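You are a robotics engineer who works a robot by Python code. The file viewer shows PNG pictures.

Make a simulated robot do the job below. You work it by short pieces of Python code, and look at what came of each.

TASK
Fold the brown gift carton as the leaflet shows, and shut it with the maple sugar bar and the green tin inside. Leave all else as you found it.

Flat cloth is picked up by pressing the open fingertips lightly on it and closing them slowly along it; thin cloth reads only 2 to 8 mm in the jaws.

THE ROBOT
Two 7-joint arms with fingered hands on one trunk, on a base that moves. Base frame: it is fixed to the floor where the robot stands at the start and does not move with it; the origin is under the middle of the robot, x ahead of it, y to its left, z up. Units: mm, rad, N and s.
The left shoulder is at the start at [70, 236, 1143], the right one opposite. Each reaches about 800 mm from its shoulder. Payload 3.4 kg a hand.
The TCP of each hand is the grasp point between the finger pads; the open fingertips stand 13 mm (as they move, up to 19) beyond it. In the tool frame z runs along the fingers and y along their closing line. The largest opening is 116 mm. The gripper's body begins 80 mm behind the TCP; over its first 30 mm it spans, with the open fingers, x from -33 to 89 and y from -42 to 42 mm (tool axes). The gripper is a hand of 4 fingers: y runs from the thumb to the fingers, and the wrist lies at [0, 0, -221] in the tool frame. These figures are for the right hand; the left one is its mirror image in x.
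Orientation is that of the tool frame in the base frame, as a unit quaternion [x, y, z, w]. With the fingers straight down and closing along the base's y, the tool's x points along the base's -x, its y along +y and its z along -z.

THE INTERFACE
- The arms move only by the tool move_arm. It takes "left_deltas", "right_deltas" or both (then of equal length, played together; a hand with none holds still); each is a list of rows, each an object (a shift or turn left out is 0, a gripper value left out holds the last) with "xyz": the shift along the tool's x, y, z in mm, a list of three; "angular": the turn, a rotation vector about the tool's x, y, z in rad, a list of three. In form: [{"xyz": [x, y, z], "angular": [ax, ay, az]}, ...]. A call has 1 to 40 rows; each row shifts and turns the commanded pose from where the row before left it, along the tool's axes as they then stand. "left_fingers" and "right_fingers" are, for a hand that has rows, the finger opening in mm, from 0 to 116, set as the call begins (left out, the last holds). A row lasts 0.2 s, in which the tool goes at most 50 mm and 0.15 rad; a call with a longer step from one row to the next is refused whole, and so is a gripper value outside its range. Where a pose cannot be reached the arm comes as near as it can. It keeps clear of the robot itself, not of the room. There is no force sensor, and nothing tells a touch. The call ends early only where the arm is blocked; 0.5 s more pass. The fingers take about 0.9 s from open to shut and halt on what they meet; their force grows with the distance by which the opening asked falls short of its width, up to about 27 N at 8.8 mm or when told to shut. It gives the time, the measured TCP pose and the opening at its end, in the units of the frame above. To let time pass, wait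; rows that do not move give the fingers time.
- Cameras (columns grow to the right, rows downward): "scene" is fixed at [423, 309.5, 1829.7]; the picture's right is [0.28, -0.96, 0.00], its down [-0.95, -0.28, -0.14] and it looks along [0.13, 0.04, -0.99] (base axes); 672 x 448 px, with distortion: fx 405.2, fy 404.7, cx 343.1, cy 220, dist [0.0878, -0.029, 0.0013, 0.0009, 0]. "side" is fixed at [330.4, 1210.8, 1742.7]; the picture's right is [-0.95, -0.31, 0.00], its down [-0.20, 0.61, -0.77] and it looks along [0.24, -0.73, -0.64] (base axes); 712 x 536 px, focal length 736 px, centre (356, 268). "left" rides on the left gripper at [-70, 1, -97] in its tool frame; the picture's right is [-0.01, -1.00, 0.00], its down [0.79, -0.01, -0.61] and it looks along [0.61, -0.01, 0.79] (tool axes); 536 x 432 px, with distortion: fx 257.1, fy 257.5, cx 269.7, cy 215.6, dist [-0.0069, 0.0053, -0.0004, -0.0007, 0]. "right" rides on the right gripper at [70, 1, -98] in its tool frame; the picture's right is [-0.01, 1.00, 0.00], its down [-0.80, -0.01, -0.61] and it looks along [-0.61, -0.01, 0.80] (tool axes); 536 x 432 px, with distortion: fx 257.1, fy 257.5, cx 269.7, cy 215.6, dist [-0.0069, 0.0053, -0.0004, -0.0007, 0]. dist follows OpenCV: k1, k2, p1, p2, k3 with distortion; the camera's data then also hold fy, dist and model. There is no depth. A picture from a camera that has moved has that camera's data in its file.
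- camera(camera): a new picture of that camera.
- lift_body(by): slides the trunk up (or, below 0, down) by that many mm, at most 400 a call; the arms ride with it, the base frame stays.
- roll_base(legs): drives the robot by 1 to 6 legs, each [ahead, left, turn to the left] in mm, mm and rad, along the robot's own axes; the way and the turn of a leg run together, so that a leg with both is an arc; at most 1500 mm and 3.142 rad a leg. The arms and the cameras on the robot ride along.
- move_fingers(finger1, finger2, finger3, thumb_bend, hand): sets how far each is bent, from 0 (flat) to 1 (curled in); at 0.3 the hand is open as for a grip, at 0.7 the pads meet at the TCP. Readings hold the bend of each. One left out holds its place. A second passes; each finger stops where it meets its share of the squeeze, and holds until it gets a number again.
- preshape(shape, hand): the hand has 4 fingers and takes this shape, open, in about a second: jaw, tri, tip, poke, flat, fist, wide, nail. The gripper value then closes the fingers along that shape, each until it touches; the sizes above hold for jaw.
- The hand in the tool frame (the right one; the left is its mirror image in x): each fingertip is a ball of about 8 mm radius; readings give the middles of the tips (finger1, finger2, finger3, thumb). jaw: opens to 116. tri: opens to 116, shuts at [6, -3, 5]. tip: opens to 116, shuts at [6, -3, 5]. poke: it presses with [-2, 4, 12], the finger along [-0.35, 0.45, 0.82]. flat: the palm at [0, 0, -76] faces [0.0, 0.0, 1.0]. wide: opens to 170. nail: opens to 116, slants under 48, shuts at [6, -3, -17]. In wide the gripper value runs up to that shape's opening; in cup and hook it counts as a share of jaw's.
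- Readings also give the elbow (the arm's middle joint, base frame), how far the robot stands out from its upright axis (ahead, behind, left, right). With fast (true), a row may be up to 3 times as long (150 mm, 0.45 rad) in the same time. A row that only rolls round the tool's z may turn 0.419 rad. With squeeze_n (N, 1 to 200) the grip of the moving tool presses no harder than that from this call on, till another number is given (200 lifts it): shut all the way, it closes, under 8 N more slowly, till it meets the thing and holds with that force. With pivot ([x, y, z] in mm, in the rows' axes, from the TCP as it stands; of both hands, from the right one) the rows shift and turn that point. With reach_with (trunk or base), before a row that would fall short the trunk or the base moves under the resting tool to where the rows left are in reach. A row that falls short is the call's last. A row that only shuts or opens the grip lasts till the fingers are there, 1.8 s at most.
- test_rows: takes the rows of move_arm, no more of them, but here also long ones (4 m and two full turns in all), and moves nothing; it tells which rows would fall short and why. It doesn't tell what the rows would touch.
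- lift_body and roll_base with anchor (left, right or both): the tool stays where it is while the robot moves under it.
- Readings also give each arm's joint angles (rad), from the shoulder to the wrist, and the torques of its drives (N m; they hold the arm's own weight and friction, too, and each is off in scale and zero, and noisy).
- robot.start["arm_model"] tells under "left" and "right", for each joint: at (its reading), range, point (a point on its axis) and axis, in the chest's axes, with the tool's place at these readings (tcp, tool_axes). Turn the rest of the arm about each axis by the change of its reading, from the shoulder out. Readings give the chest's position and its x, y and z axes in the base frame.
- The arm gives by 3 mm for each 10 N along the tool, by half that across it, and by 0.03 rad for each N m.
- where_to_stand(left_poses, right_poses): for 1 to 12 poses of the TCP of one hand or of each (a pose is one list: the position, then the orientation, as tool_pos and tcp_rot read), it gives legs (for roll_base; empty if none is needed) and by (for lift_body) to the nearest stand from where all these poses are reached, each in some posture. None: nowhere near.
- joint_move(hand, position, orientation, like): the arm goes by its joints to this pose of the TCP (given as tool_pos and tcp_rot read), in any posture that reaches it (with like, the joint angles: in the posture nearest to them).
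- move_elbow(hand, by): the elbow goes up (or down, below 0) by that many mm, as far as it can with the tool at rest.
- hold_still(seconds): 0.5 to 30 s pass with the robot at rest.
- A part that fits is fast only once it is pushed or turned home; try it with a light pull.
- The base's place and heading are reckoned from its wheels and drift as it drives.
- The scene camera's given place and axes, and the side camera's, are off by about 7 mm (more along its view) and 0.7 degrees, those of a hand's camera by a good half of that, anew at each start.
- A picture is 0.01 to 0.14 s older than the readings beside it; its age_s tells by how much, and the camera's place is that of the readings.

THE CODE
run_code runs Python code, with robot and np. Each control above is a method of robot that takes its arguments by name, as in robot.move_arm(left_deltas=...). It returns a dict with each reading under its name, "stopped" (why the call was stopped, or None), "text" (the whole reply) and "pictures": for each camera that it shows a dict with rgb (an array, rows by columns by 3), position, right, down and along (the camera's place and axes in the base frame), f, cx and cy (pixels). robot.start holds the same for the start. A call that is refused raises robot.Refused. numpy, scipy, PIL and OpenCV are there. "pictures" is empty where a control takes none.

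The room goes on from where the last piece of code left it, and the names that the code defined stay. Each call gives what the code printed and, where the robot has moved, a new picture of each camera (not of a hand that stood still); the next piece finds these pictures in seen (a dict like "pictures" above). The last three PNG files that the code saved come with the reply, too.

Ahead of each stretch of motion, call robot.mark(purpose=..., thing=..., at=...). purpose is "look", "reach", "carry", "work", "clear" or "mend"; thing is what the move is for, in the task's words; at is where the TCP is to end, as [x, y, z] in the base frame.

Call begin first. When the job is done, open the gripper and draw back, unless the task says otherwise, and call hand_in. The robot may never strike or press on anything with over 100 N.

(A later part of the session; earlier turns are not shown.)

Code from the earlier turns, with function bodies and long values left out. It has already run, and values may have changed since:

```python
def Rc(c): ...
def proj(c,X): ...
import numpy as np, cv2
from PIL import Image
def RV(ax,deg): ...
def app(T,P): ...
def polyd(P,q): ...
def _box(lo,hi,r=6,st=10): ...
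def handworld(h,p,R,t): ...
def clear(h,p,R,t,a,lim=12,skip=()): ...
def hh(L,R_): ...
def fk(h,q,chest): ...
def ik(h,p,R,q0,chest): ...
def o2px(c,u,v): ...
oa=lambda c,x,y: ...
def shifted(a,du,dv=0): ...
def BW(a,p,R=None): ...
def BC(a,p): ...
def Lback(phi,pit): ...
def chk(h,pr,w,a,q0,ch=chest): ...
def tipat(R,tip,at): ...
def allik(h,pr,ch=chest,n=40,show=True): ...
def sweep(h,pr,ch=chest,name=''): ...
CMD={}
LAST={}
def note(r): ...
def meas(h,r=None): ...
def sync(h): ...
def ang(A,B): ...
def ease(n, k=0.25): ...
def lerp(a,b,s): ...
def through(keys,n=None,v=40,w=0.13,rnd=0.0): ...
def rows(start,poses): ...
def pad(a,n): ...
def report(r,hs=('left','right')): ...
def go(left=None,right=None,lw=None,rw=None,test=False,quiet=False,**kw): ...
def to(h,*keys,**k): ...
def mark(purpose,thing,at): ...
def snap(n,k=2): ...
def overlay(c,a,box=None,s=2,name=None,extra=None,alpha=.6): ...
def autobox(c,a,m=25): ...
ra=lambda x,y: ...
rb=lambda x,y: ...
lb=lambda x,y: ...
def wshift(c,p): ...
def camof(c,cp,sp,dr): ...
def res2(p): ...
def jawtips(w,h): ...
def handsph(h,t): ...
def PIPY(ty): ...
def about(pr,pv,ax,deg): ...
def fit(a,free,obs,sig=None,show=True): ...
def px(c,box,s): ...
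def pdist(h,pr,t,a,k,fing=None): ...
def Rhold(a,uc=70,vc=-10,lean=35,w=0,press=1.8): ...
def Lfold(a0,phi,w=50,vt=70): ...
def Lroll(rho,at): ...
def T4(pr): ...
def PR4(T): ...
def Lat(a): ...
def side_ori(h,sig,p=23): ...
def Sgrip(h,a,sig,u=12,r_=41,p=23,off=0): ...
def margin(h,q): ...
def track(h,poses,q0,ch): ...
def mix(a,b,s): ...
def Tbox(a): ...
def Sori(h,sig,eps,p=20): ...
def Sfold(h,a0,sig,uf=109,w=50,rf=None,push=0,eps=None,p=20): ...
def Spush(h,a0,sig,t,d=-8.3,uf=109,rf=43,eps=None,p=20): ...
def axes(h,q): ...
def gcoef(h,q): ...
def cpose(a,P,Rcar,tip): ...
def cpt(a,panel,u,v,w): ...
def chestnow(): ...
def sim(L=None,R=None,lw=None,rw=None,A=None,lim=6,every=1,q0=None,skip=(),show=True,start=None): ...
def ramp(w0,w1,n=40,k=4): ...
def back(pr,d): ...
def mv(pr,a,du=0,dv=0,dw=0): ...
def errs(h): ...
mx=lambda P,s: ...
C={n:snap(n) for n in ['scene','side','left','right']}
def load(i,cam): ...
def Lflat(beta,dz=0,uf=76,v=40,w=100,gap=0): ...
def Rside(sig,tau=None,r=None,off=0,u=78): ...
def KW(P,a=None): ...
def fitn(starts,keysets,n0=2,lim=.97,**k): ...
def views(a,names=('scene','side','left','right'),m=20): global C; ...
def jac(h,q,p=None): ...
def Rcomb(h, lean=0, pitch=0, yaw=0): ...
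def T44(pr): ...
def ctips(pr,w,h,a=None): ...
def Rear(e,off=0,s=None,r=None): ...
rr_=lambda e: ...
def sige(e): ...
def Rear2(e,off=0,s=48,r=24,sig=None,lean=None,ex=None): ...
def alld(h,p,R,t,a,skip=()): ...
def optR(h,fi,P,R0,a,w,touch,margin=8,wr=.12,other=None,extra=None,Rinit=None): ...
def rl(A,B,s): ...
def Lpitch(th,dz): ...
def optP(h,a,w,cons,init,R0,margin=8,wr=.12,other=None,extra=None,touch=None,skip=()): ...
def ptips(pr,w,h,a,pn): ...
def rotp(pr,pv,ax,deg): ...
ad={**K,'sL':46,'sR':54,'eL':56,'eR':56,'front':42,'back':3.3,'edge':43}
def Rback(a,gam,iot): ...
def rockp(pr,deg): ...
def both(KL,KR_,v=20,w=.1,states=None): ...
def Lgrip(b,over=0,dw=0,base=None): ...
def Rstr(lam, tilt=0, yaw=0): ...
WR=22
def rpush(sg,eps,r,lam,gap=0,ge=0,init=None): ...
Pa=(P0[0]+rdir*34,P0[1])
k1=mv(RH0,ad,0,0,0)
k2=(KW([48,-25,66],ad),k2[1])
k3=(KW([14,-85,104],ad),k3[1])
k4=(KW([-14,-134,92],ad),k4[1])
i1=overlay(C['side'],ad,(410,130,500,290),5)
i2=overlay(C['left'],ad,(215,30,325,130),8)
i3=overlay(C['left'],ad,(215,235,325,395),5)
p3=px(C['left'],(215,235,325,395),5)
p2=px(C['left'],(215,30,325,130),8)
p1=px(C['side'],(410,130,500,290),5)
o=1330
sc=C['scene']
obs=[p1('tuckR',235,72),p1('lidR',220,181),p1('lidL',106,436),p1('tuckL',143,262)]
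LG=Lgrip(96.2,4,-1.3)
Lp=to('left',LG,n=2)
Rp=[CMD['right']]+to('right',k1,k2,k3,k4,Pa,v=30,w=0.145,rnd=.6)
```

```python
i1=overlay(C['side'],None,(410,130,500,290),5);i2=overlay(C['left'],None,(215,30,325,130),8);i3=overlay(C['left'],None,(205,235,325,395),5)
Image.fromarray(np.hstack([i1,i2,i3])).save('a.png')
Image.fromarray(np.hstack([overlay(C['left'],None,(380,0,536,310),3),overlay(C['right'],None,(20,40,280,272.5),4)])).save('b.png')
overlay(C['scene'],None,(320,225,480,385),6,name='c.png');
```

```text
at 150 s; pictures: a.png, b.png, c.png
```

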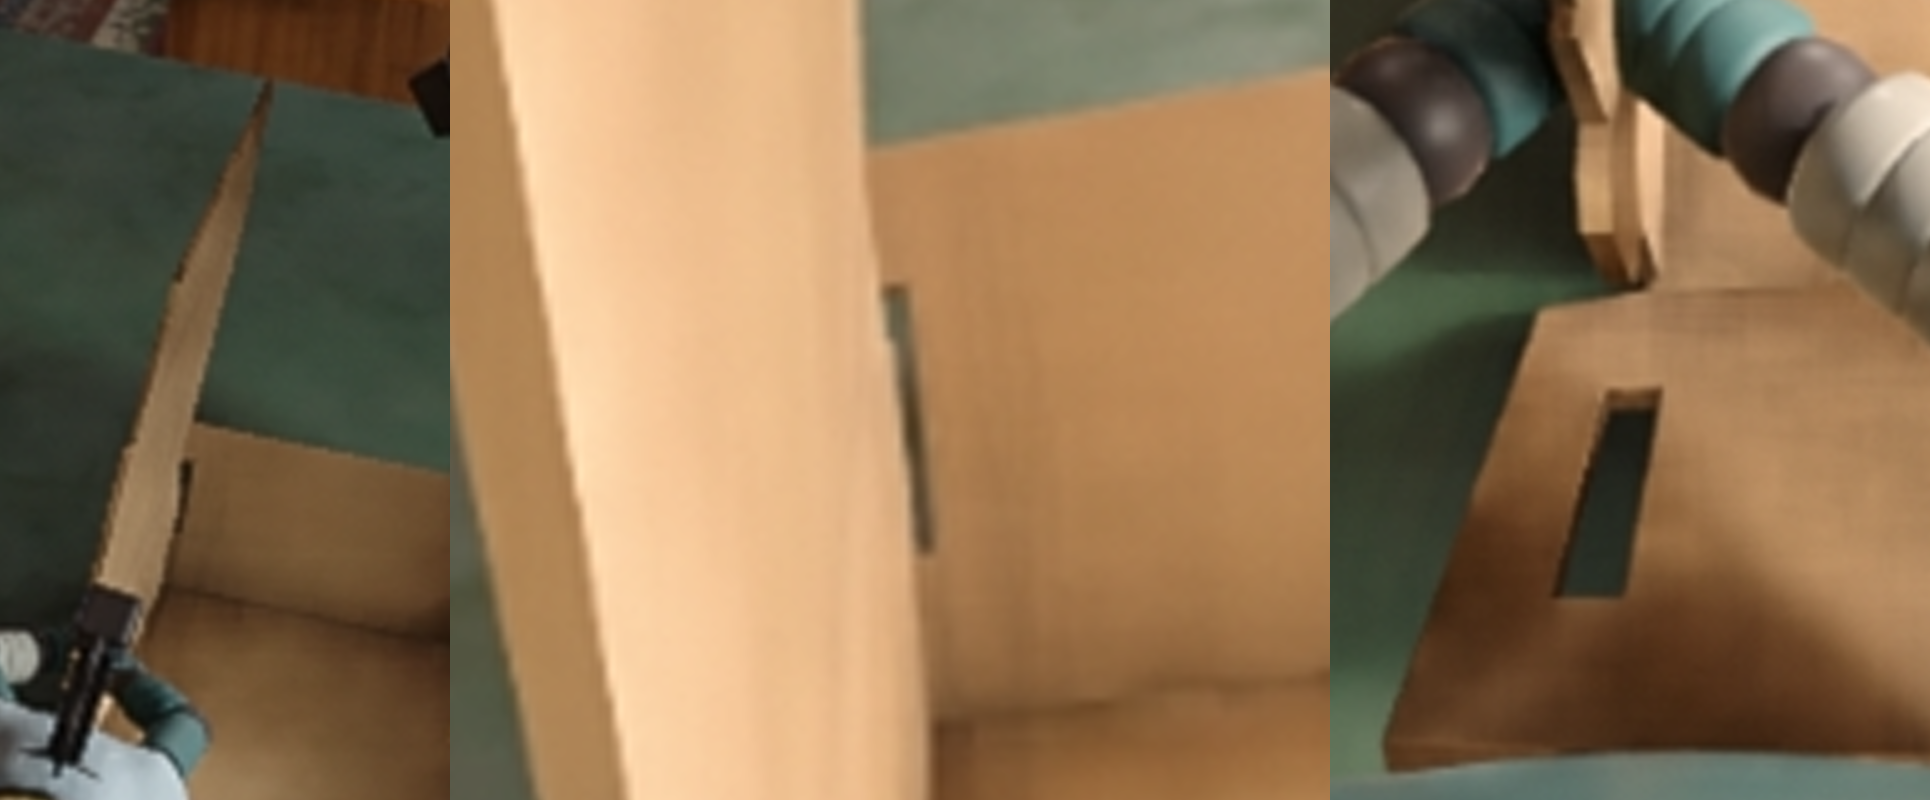

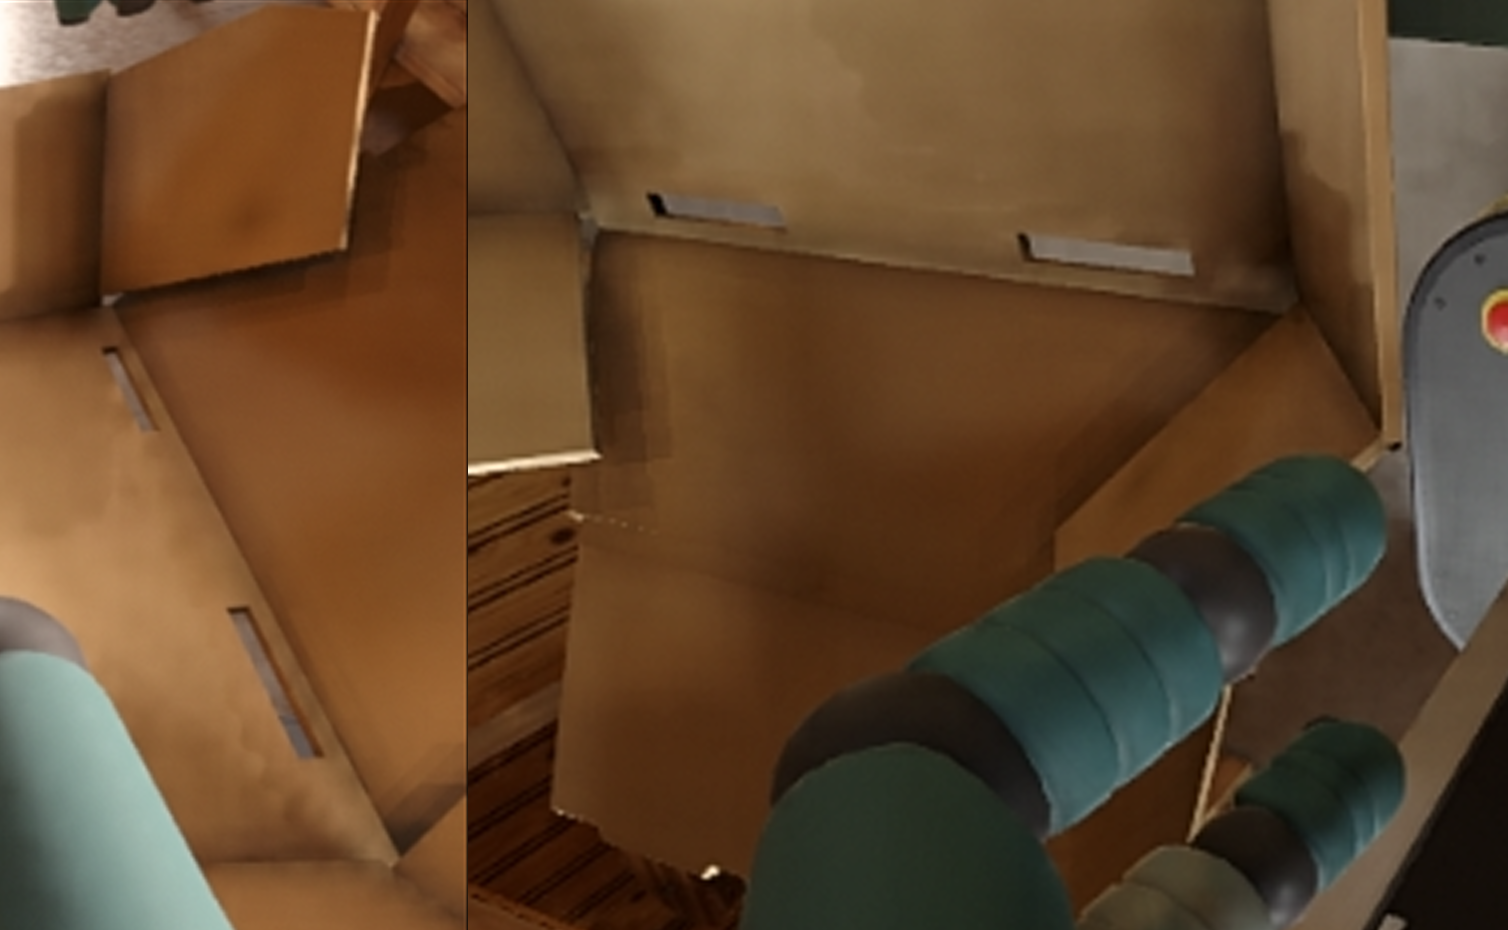

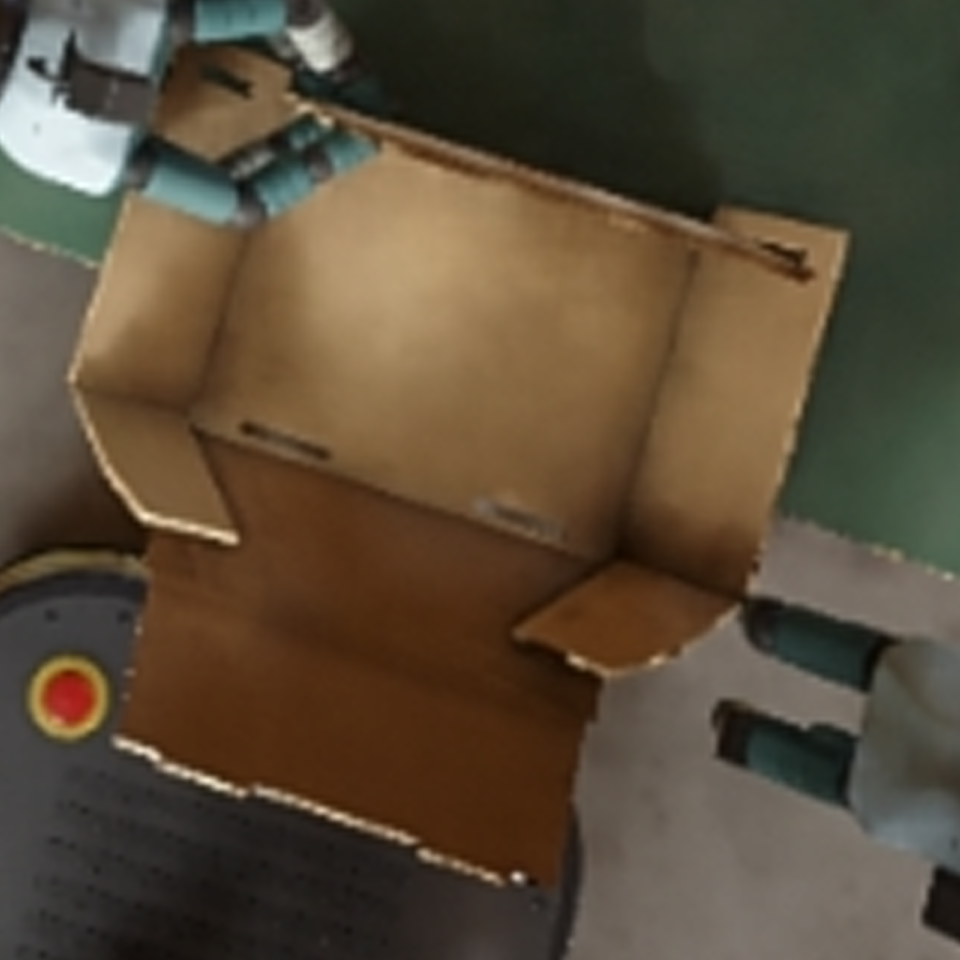

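```python
p3=px(C['left'],(205,235,325,395),5);p2=px(C['left'],(215,30,325,130),8);p1=px(C['side'],(410,130,500,290),5)
p4=px(C['left'],(380,0,536,310),3);p5=px(C['right'],(20,40,280,272.5),4);pc=px(C['scene'],(320,225,480,385),6)
o=1330;o5=468
oL=[p3(('sL',133.7,106.5,0),1607-o,390),p3(('sL',127.7,106.5,0),1662-o,388),p3(('sL',127.7,135.5,0),1624-o,596),p3(('sL',133.7,135.5,0),1553-o,596),p3(('sL',145,150,0),1384-o,738),p3(('sL',145,90,0),1537-o,310),
 p2(('sR',127.7,-135.5,0),906-450,285),p2(('sR',127.7,-106.5,0),935-450,553),p2(('base',131,-85,0),932-450,725),
 p4(('sR',.5,-150,0),106,70),p4(('eR',-58.3,-90,0),343,246),p4(('base',7,-66,0),103,348),p4(('base',2.5,66,0),324,757),p4(('base',7,29.5,0),227,608),p4(('base',0,86,0),397,866)]
oT=[p3(('back',174,94,0),1607-o,176),p3(('back',156,94,0),1614-o,233),p3(('back',174,94,-3),1576-o,174),p3(('back',156,94,-3),1584-o,233),p2(('back',174,-94,0),892-450,340)]
oR=[p5(('base',7,66,0),646-o5,193),p5(('base',2.5,29.5,0),786-o5,228),p5(('base',7,-29.5,0),1016-o5,233),p5(('base',2.5,-66,0),1195-o5,276),p5(('sR',.5,-150,0),1384-o5,441),p5(('eL',-58.3,90,0),598-o5,455),p5('inL',553-o5,806),p5(('eR',-58.3,-90,0),1056-o5,528)]
oS=[pc('sRb',848,233),pc('sRb0',720,207),pc('sLf',73,380),pc('sRf',748,600),pc('eL0',237,540),pc('eR0',514,633),pc('inL',114,740),pc('inR',552,886),pc('slotL',286,441),pc('tuckR',812,276),p1('tuckR',272,80),p1('tuckL',172,288),p1('lidL',130,446)]
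b=fit(ad,['x','y','yaw','back','lid','sL','sR','eL','eR','front'],oL+oT+oR+oS,{'lid':3})
b1=fit(b,['x','y','yaw','back','sL','sR','eR'],oL+oT)
b2=fit(b,['x','y','yaw','sL','sR','eR','eL','front'],oR,{'sL':2,'eL':2})
b3=fit(b,['x','y','yaw','back','sL','sR','eL','eR','front'],oS)
```

```text
{'x': '383.6+-0.7', 'y': '184.7+-0.6', 'yaw': '-1.7+-0.1', 'back': '92.1+-0.3', 'lid': '4.2+-0.6', 'sL': '39.9+-0.5', 'sR': '51.2+-0.4', 'eL': '52.2+-0.8', 'eR': '53.3+-0.5', 'front': '34.0+-0.3'} cam shifts [-1.5 -0.7 -1.   2.8 -0.4 -1.8  0.1  0.  -0.1 -0.1  0.2 -0.3]
[(('sL', 133.7, 106.5, 0), [0.3, -0.8]), (('sL', 127.7, 106.5, 0), [0.2, -0.5]), (('sL', 127.7, 135.5, 0), [-0.5, 0.0]), (('sL', 133.7, 135.5, 0), [0.2, -0.1]), (('sL', 145, 150, 0), [-1.9, 0.5]), (('sL', 145, 90, 0), [0.6, -1.5]), (('sR', 127.7, -135.5, 0), [0.5, -0.5]), (('sR', 127.7, -106.5, 0), [0.2, -0.6]), (('base', 131, -85, 0), [-0.5, 0.4]), (('sR', 0.5, -150, 0), [3.1, -1.9]), (('eR', -58.3, -90, 0), [-0.9, -0.4]), (('base', 7, -66, 0), [-0.4, 0.0]), (('base', 2.5, 66, 0), [0.1, -0.6]), (('base', 7, 29.5, 0), [-0.0, -0.1]), (('base', 0, 86, 0), [-2.1, -3.6]), (('back', 174, 94, 0), [-0.2, 9.8]), (('back', 156, 94, 0), [4.0, 10.9]), (('back', 174, 94, -3), [-0.4, 10.3]), (('back', 156, 94, -3), [4.3, 11.0]), (('back', 174, -94, 0), [0.2, 0.8]), (('base', 7, 66, 0), [-0.1, -0.8]), (('base', 2.5, 29.5, 0), [-0.1, 0.2]), (('base', 7, -29.5, 0), [0.3, -0.4]), (('base', 2.5, -66, 0), [-0.7, 0.4]), (('sR', 0.5, -150, 0), [0.1, 2.2]), (('eL', -58.3, 90, 0), [0.0, -0.3]), ('inL', [-0.0, -0.9]), (('eR', -58.3, -90, 0), [0.2, 0.3]), ('sRb', [0.5, -0.6]), ('sRb0', [0.4, -0.6]), ('sLf', [-0.5, 0.8]), ('sRf', [-0.2, 1.4]), ('eL0', [-0.7, 0.1]), ('eR0', [0.5, -0.3]), ('inL', [-0.1, -0.2]), ('inR', [1.1, 0.6]), ('slotL', [0.1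, -0.2]), ('tuckR', [-0.7, 0.0]), ('tuckR', [-0.1, -0.7]), ('tuckL', [0.8, -1.1]), ('lidL', [-1.6, 0.2])]
{'x': '382.0+-1.2', 'y': '183.9+-1.2', 'yaw': '-1.8+-0.1', 'back': '92.0+-0.4', 'sL': '39.1+-0.7', 'sR': '50.5+-1.2', 'eR': '52.2+-1.2'} cam shifts [-0.  -0.  -1.3]
[(('sL', 133.7, 106.5, 0), [0.3, -1.1]), (('sL', 127.7, 106.5, 0), [0.1, -0.9]), (('sL', 127.7, 135.5, 0), [-0.5, 0.1]), (('sL', 133.7, 135.5, 0), [0.3, -0.1]), (('sL', 145, 150, 0), [-1.6, 0.6]), (('sL', 145, 90, 0), [0.6, -2.1]), (('sR', 127.7, -135.5, 0), [1.0, -0.3]), (('sR', 127.7, -106.5, 0), [0.6, -0.7]), (('base', 131, -85, 0), [-0.1, 0.3]), (('sR', 0.5, -150, 0), [3.0, -1.3]), (('eR', -58.3, -90, 0), [0.0, -1.0]), (('base', 7, -66, 0), [-0.2, 0.1]), (('base', 2.5, 66, 0), [-0.4, -0.7]), (('base', 7, 29.5, 0), [-0.2, -0.1]), (('base', 0, 86, 0), [-2.7, -3.7]), (('back', 174, 94, 0), [-0.4, 9.0]), (('back', 156, 94, 0), [3.9, 10.2]), (('back', 174, 94, -3), [-0.6, 9.6]), (('back', 156, 94, -3), [4.2, 10.2]), (('back', 174, -94, 0), [0.5, 0.8])]
{'x': '386.5+-1.2', 'y': '184.0+-1.4', 'yaw': '-1.2+-0.2', 'sL': '39.9+-0.8', 'sR': '51.3+-0.5', 'eR': '53.5+-0.5', 'eL': '52.7+-0.9', 'front': '34.3+-0.3'} cam shifts [ 0.  -0.  -1.5]
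[(('base', 7, 66, 0), [-0.0, -0.1]), (('base', 2.5, 29.5, 0), [-0.1, 0.5]), (('base', 7, -29.5, 0), [0.2, -0.7]), (('base', 2.5, -66, 0), [-0.7, -0.4]), (('sR', 0.5, -150, 0), [0.1, 0.6]), (('eL', -58.3, 90, 0), [0.0, 0.1]), ('inL', [0.0, 0.2]), (('eR', -58.3, -90, 0), [0.2, -0.2])]
{'x': '383.7+-1.0', 'y': '185.4+-0.9', 'yaw': '-1.8+-0.3', 'back': '92.1+-0.3', 'sL': '42.0+-1.9', 'sR': '51.5+-1.9', 'eL': '53.1+-1.9', 'eR': '52.5+-1.9', 'front': '33.6+-1.5'} cam shifts [ 0.1 -0.1 -0.  -0.1  0.1 -0.3]
[('sRb', [0.3, -0.5]), ('sRb0', [0.3, -0.6]), ('sLf', [-0.1, 0.8]), ('sRf', [-0.6, 1.4]), ('eL0', [-0.1, -0.1]), ('eR0', [0.2, -0.0]), ('inL', [-0.4, -0.2]), ('inR', [0.6, 0.7]), ('slotL', [-0.1, -0.3]), ('tuckR', [-0.8, 0.1]), ('tuckR', [-0.0, -0.6]), ('tuckL', [0.7, -1.0]), ('lidL', [-1.7, 0.3])]
at 150 s; pictures: none, as the robot has not moved
```

```python
ab={**b,'x':384.5,'y':184.5,'yaw':-1.6,'back':90.5,'lid':4}
ad2=dict(ab)
def crot(pr,a,deg): # turn about the back crease
    B=Tbox(a);pv=app(B,[131,0,-1]);R=RV(-B[:3,1],deg);return pv+R@(pr[0]-pv),R@pr[1]
LG2=mv(crot(CMD['left'],ab,-1.8),ab,dw=-1.5)
P0,a0=rpush(51,53,54,20,6,10)
KP=[(P0,a0),rpush(52,72,54,20,0,2),rpush(57,90,53,19),rpush(67,91,51,18),rpush(79,91,48,16),rpush(90,91,46,15)]
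Rp=to('right',*[k[0] for k in KP[:4]],v=12,rnd=.3)
Lp=to('left',LG2,n=2)
print(len(Rp))
for p in Rp[:6]: print(BC(ab,p[0]).round(1),clear('right',*p,WR,a0,8))
mark('work','right side wall and its ear',KP[3][0][0])
go(Lp,Rp)
views({**ab,'sR':67,'eR':91})
```

```text
8
[ -19.2 -141.2   63.4] ['eR:f4t 5.0(in)']
[ -18.7 -134.2   55.8] ['sR:f4t 5.9(in)', 'eR:f4t -0.3(in)']
[ -18.1 -126.4   47.4] ['sR:f4t 6.5(in)', 'eR:f4t 0.5(in)']
[ -15.5 -118.7   40.4] ['sR:f1d 6.1(out)', 'eR:f3m 0.2(out)']
[  -4.9 -115.1   43.3] ['sR:f1d 1.7(out)', 'eR:f3m -8.2(out)']
[   5.4 -111.    46.2] ['sR:f1d -3.0(out)', 'eR:f3t -4.3(in)']
t 151.9 stopped None
left [508.4 247.4 921.8] err (array([ 0.3 , -0.93,  1.06]), array([-0.1 , -0.02,  0.4 ])) w 3.6 q [0.3, 0.569, -0.469, 1.363, 1.93, -1.23, -0.194] tq [7.89, 3.88, 2.87, 3.96, -0.21, -0.04, -0.05] 
   tips [[-18.7, 14.8, 3.2], [19.2, 12.0, 2.3], [19.3, 0.2, 0.7], [-19.1, 2.7, 1.2]] bend [0.66, 0.68, 0.74, 0.72] elbow [205.9, 521.2, 1053.5]
right [391.7  84.4 917.2] err (array([ 0.01, -0.48,  1.86]), array([ 0.06, -0.18, -0.17])) w 21.9 q [1.401, 0.792, -1.899, 2.138, -1.885, 0.953, -0.14] tq [10.94, -0.18, 7.34, 2.27, -0.2, -0.7, 0.04] 
   tips [[19.2, 20.0, 5.0], [-18.6, 18.7, 4.5], [-18.9, -19.2, 5.0], [18.7, -18.4, 5.0]] bend [0.62, 0.62, 0.62, 0.63] elbow [317.8, -263.3, 1229.5]
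scene (311, 208, 477, 393) 4.216
side (382, 123, 596, 342) 3.562
at 152 s; pictures: scene, right, left, side, a.png, b.png
```

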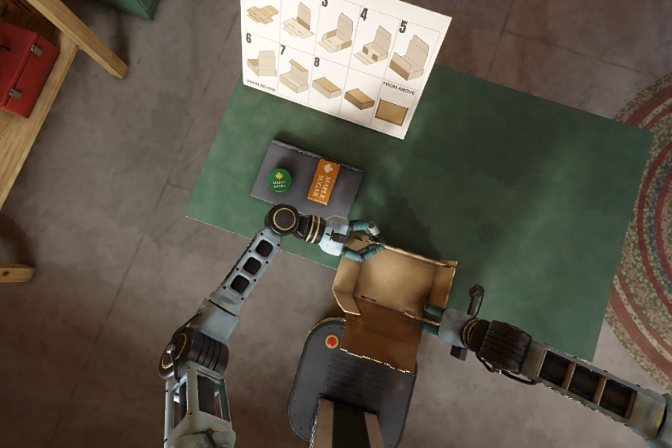

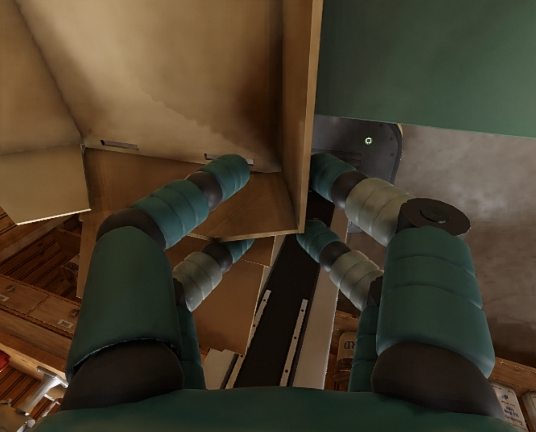

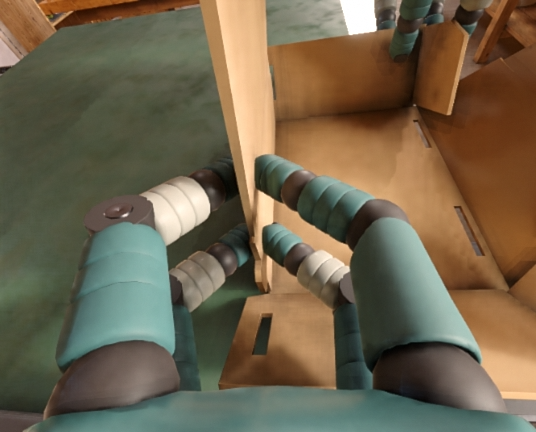

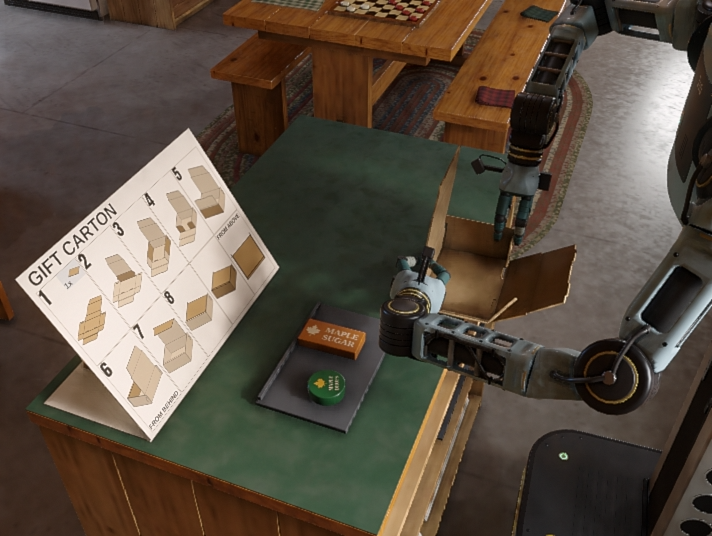

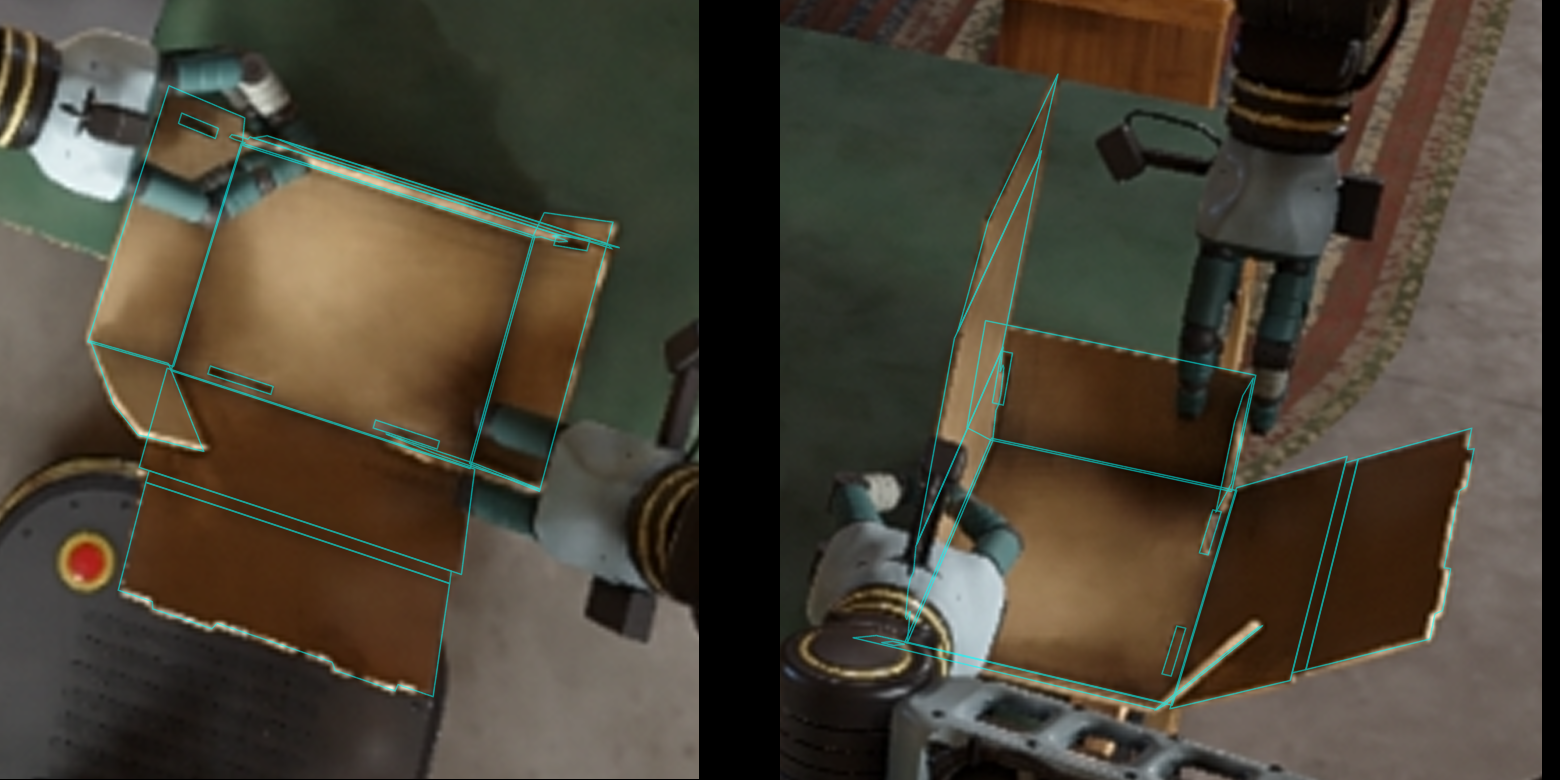

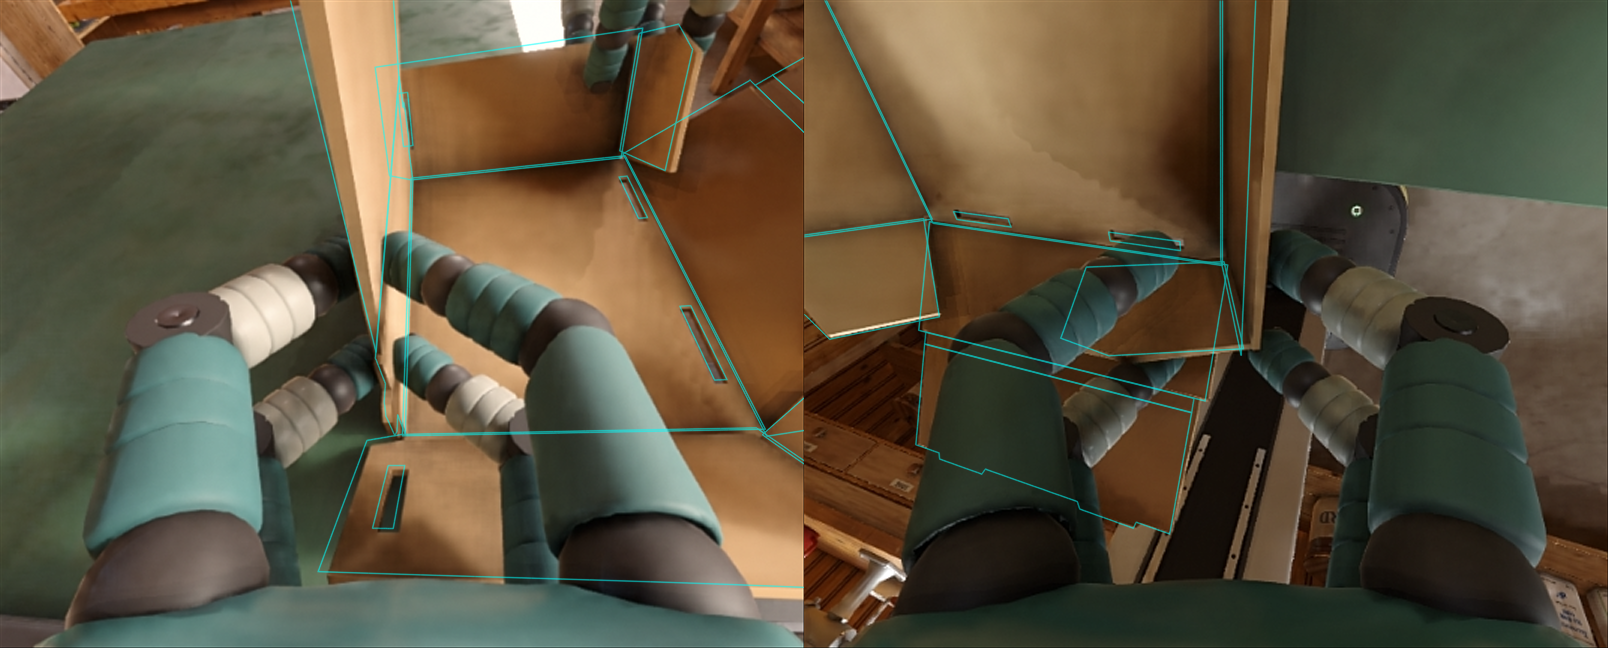

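```python
i1=overlay(C['side'],None,(430,200,480,280),10);i2=overlay(C['left'],None,(240,30,320,130),8);i3=overlay(C['left'],None,(205,235,325,395),5)
Image.fromarray(np.hstack([i1,i2,i3])).save('a.png')
Image.fromarray(np.hstack([overlay(C['left'],None,(380,0,536,310),3),overlay(C['right'],None,(60,20,340,252.5),4)])).save('b.png')
```

```text
at 152 s; pictures: a.png, b.png
```

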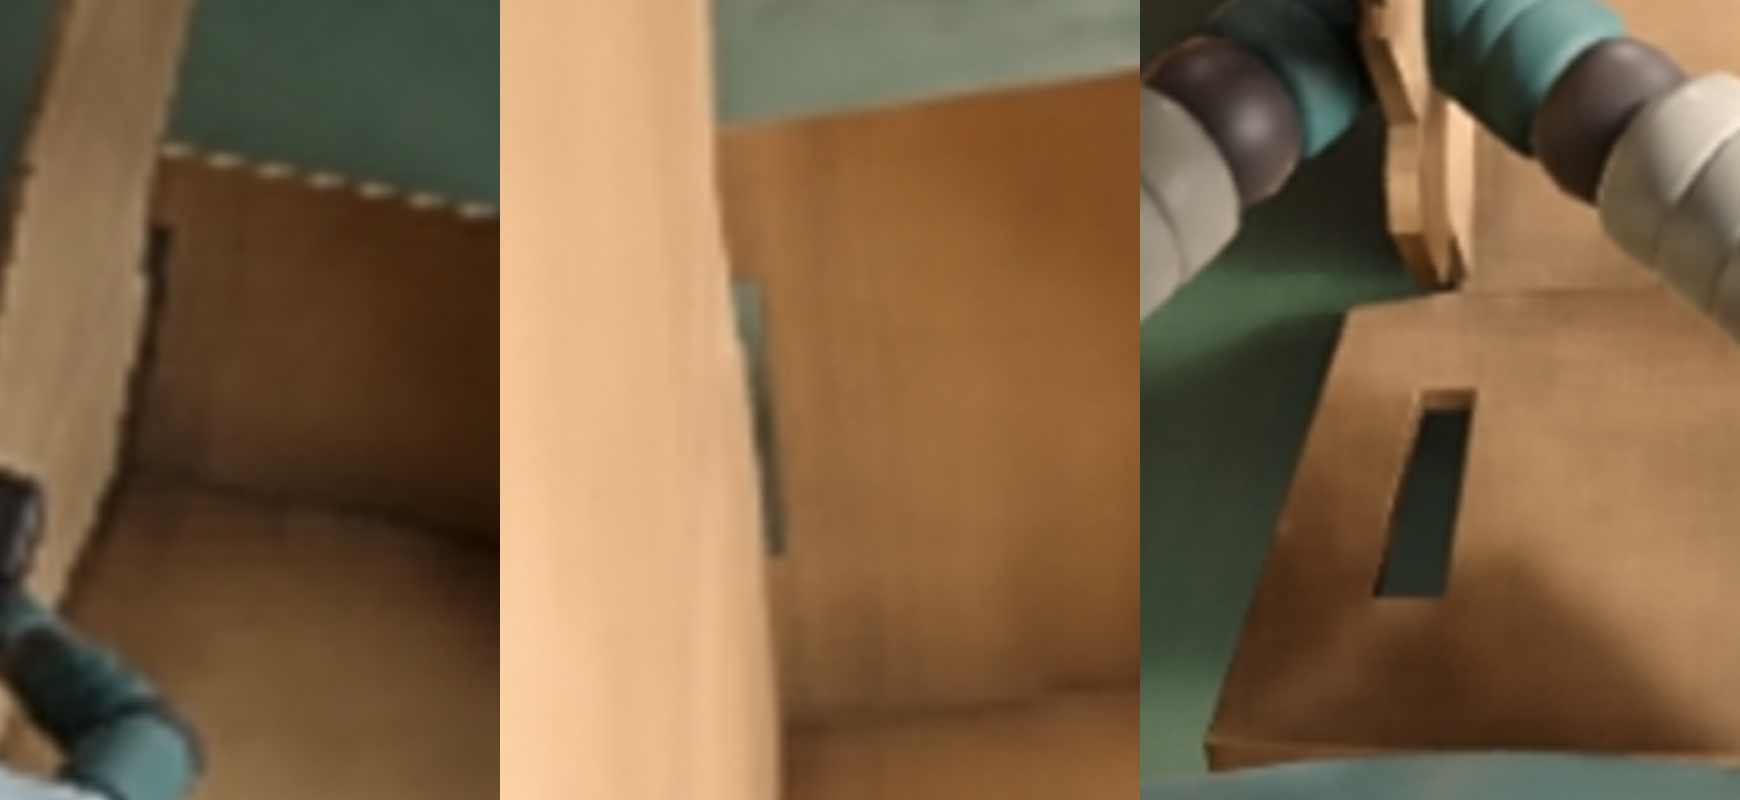

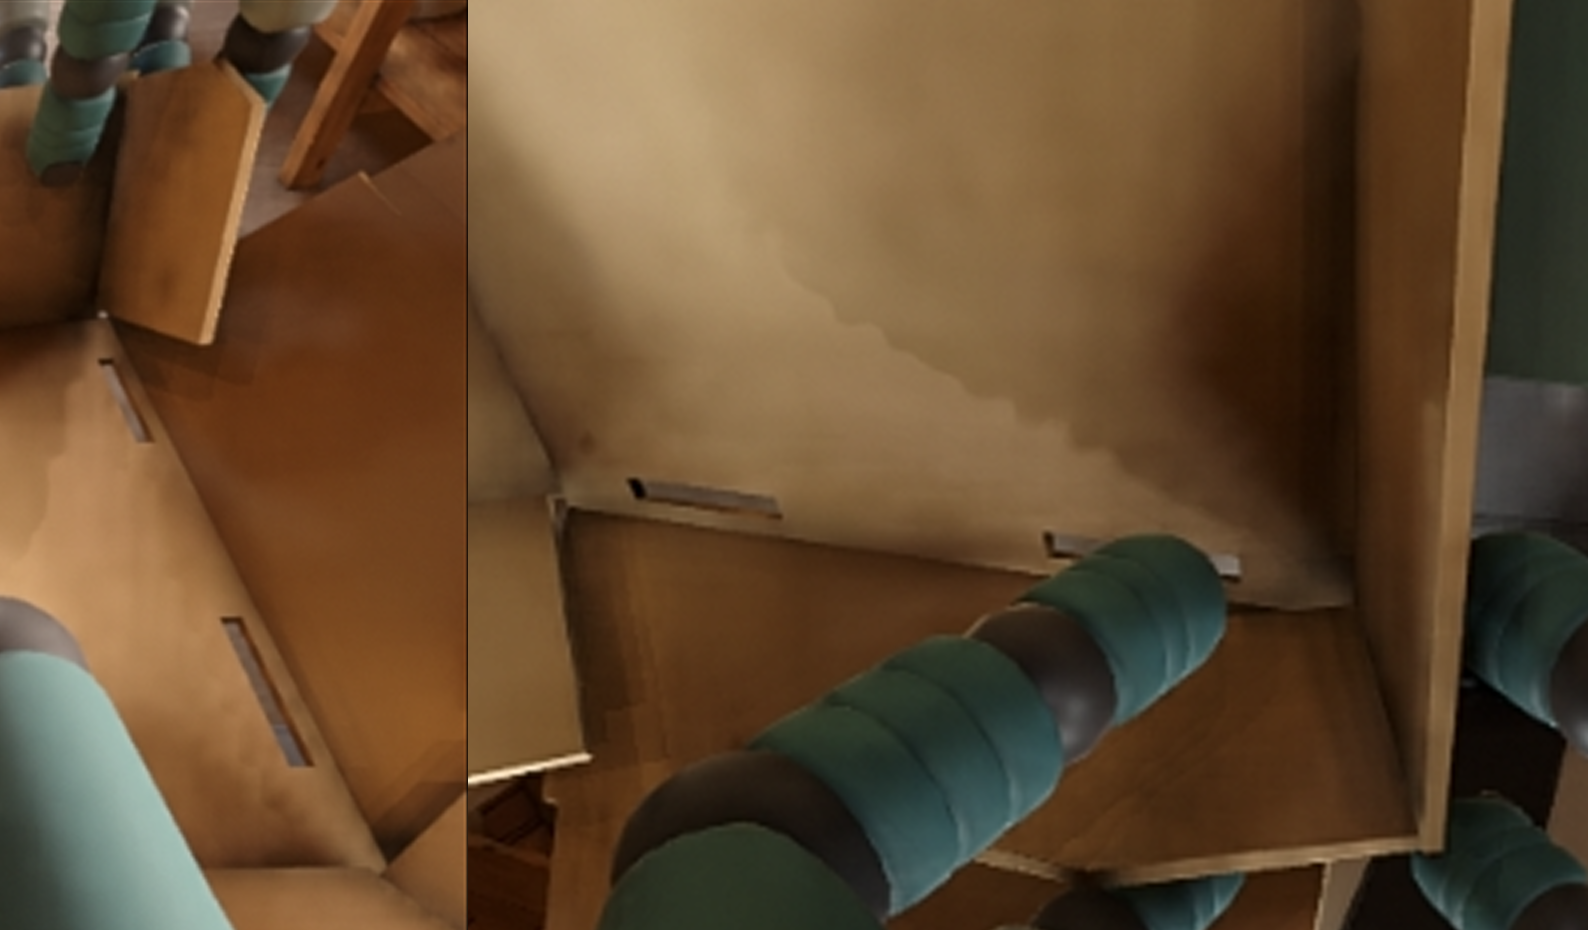

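```python
H1=mv(KP[4][0],ab,du=3,dv=1.5,dw=-1);H2=mv(KP[5][0],ab,du=3,dv=3,dw=-1.5)
mark('work','right side wall onto the tab',H2[0])
go(right=to('right',H1,H2,v=6))
views({**ab,'sR':90,'eR':91})
```

```text
t 153.3 stopped None
left [508.5 247.5 921.8] err (array([ 0.4 , -0.83,  1.06]), array([-0.08, -0.01,  0.29])) w 3.6 q [0.298, 0.569, -0.469, 1.365, 1.93, -1.23, -0.194] tq [7.51, 3.88, 2.66, 4.27, -0.19, -0.06, -0.02] 
   tips [[-18.7, 14.8, 3.2], [19.2, 12.0, 2.3], [19.3, 0.2, 0.7], [-19.1, 2.7, 1.2]] bend [0.66, 0.68, 0.74, 0.72] elbow [205.9, 521.2, 1053.5]
right [395.3 107.2 916.9] err (array([-0.04, -1.03,  0.65]), array([ 0.17, -0.25, -0.05])) w 21.3 q [1.405, 0.67, -1.881, 2.082, -1.885, 1.018, -0.066] tq [10.73, -1.17, 7.84, 2.43, -0.2, -0.99, 0.04] 
   tips [[19.2, 20.0, 5.0], [-18.6, 18.7, 4.5], [-18.9, -19.2, 5.0], [18.7, -18.4, 5.0]] bend [0.62, 0.62, 0.62, 0.63] elbow [336.3, -236.2, 1228.2]
scene (311, 208, 477, 393) 4.216
side (382, 123, 596, 342) 3.562
at 153 s; pictures: scene, right, side, a.png, b.png
```

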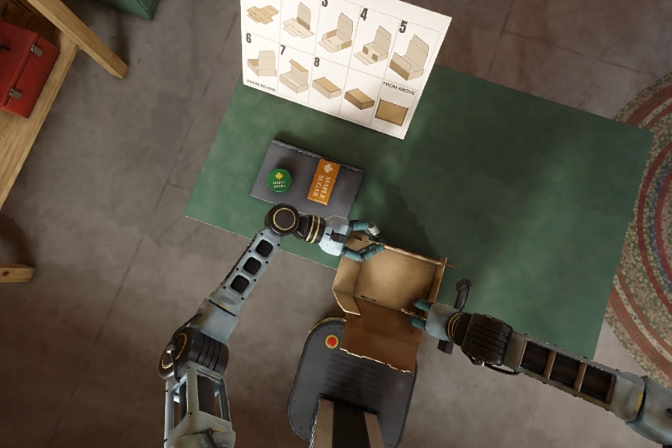

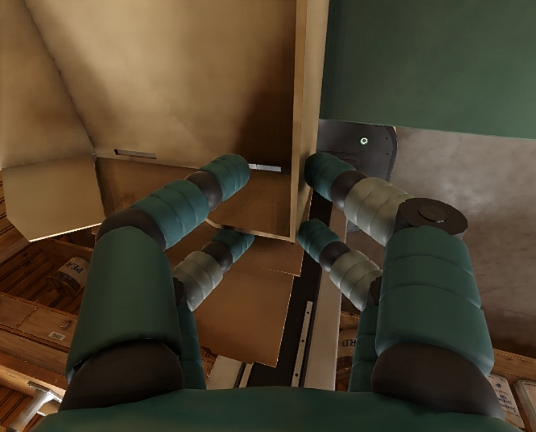

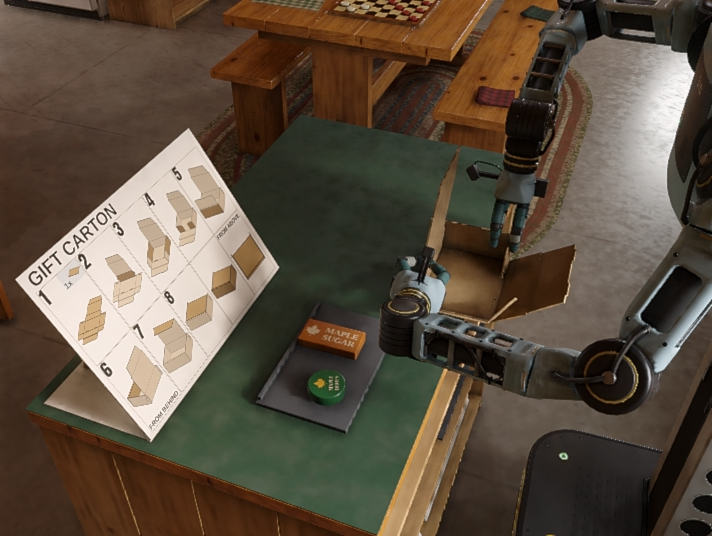

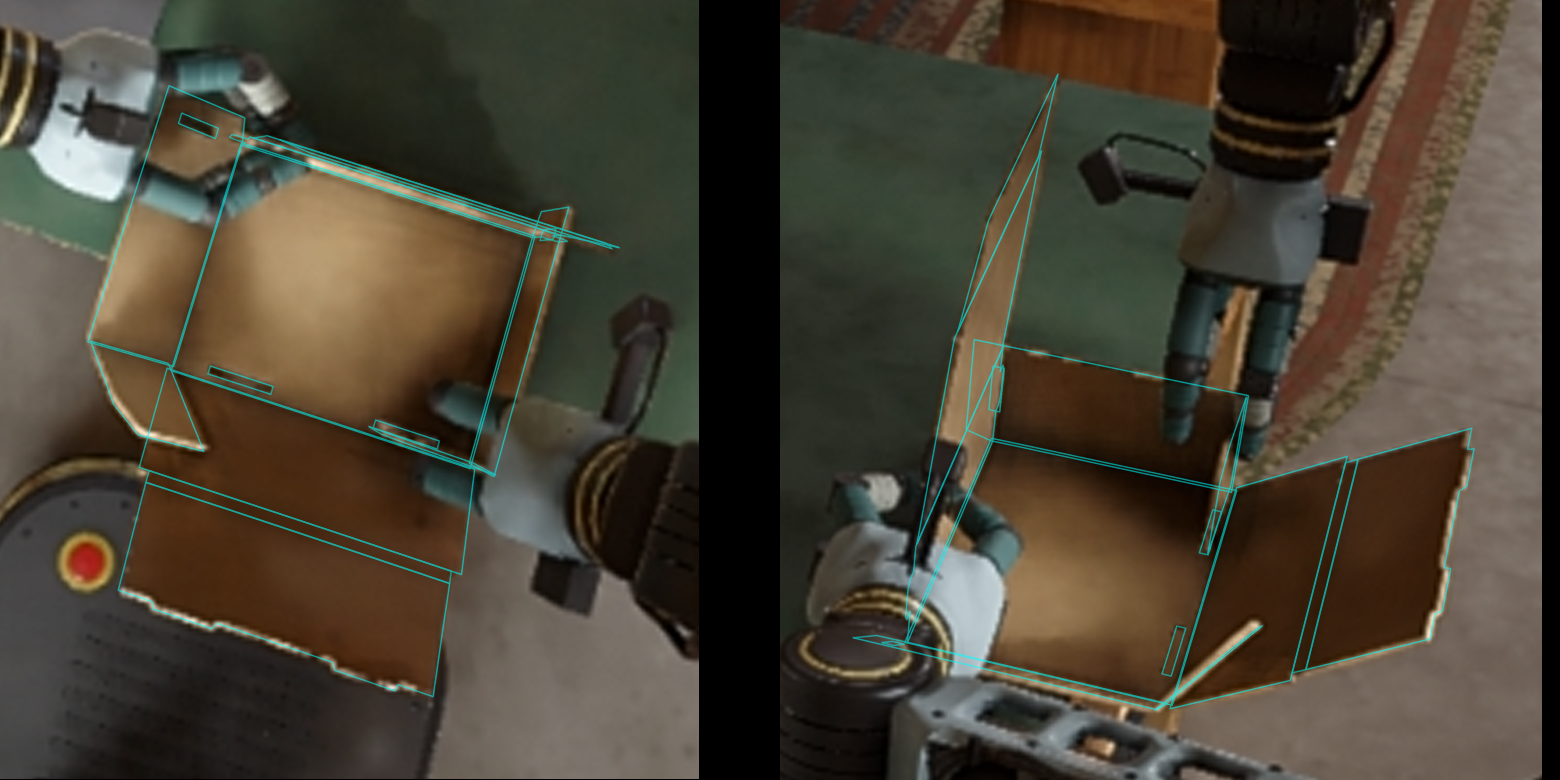

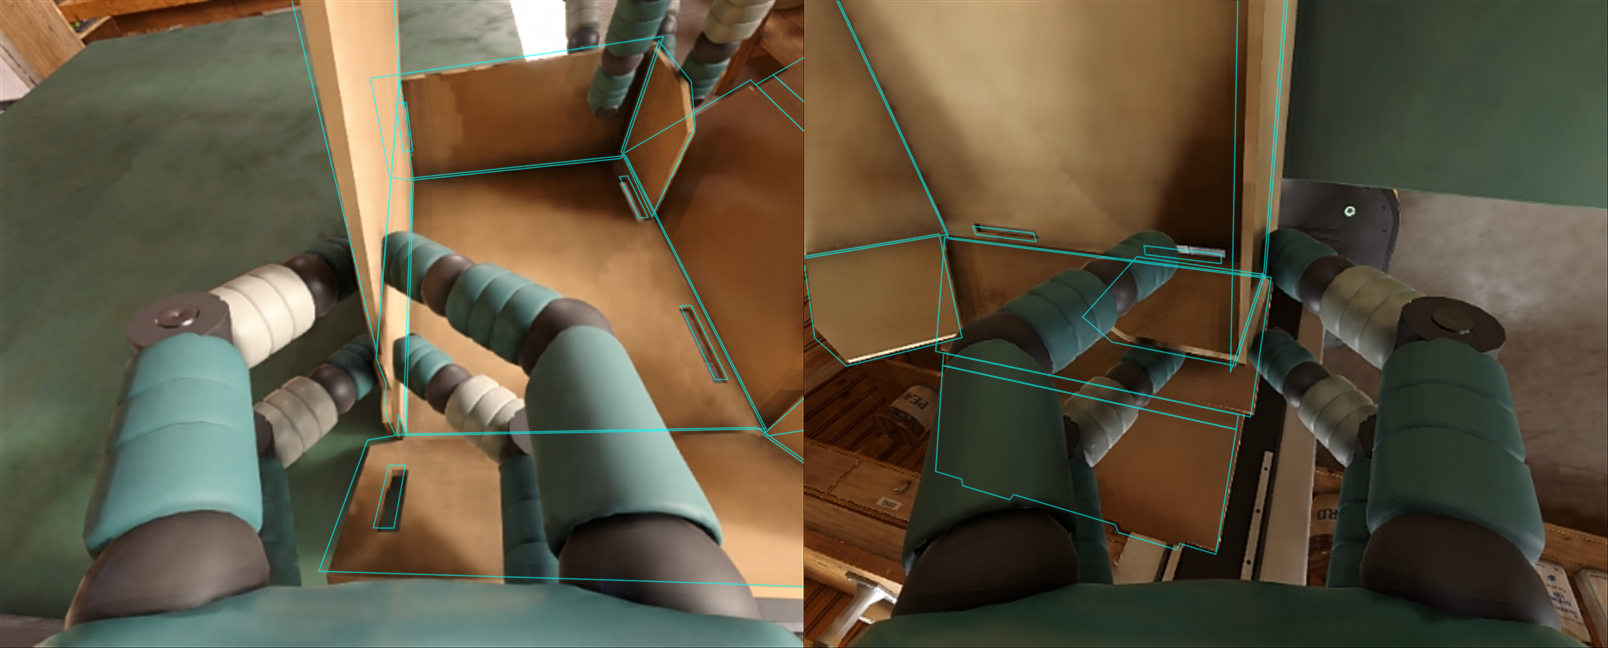

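```python
def drawhand(c,h,t,s=2,box=None,pose=None):
    im=overlay(c,None,box,s);x0,y0=(box or (0,0))[:2]
    S,N=handworld(h,*(pose or meas(h)),t)
    for p,n in zip(S[:84],N[:84]):
        Y=(p[:3]-c['position'])@Rc(c).T
        if Y[2]<20: continue
        uv=(proj(c,p[None,:3])[0]-[x0,y0])*s;r=p[3]*c['f']/Y[2]*s
        cv2.circle(im,(int(uv[0]),int(uv[1])),int(r),(255,255,0),1,cv2.LINE_AA)
    return im
Image.fromarray(drawhand(C['right'],'right',np.array(LAST['right_fingertips']),2.5)).save('a.png')
Image.fromarray(drawhand(C['left'],'left',np.array(LAST['left_fingertips']),2.5)).save('b.png')
```

```text
at 153 s; pictures: a.png, b.png
```

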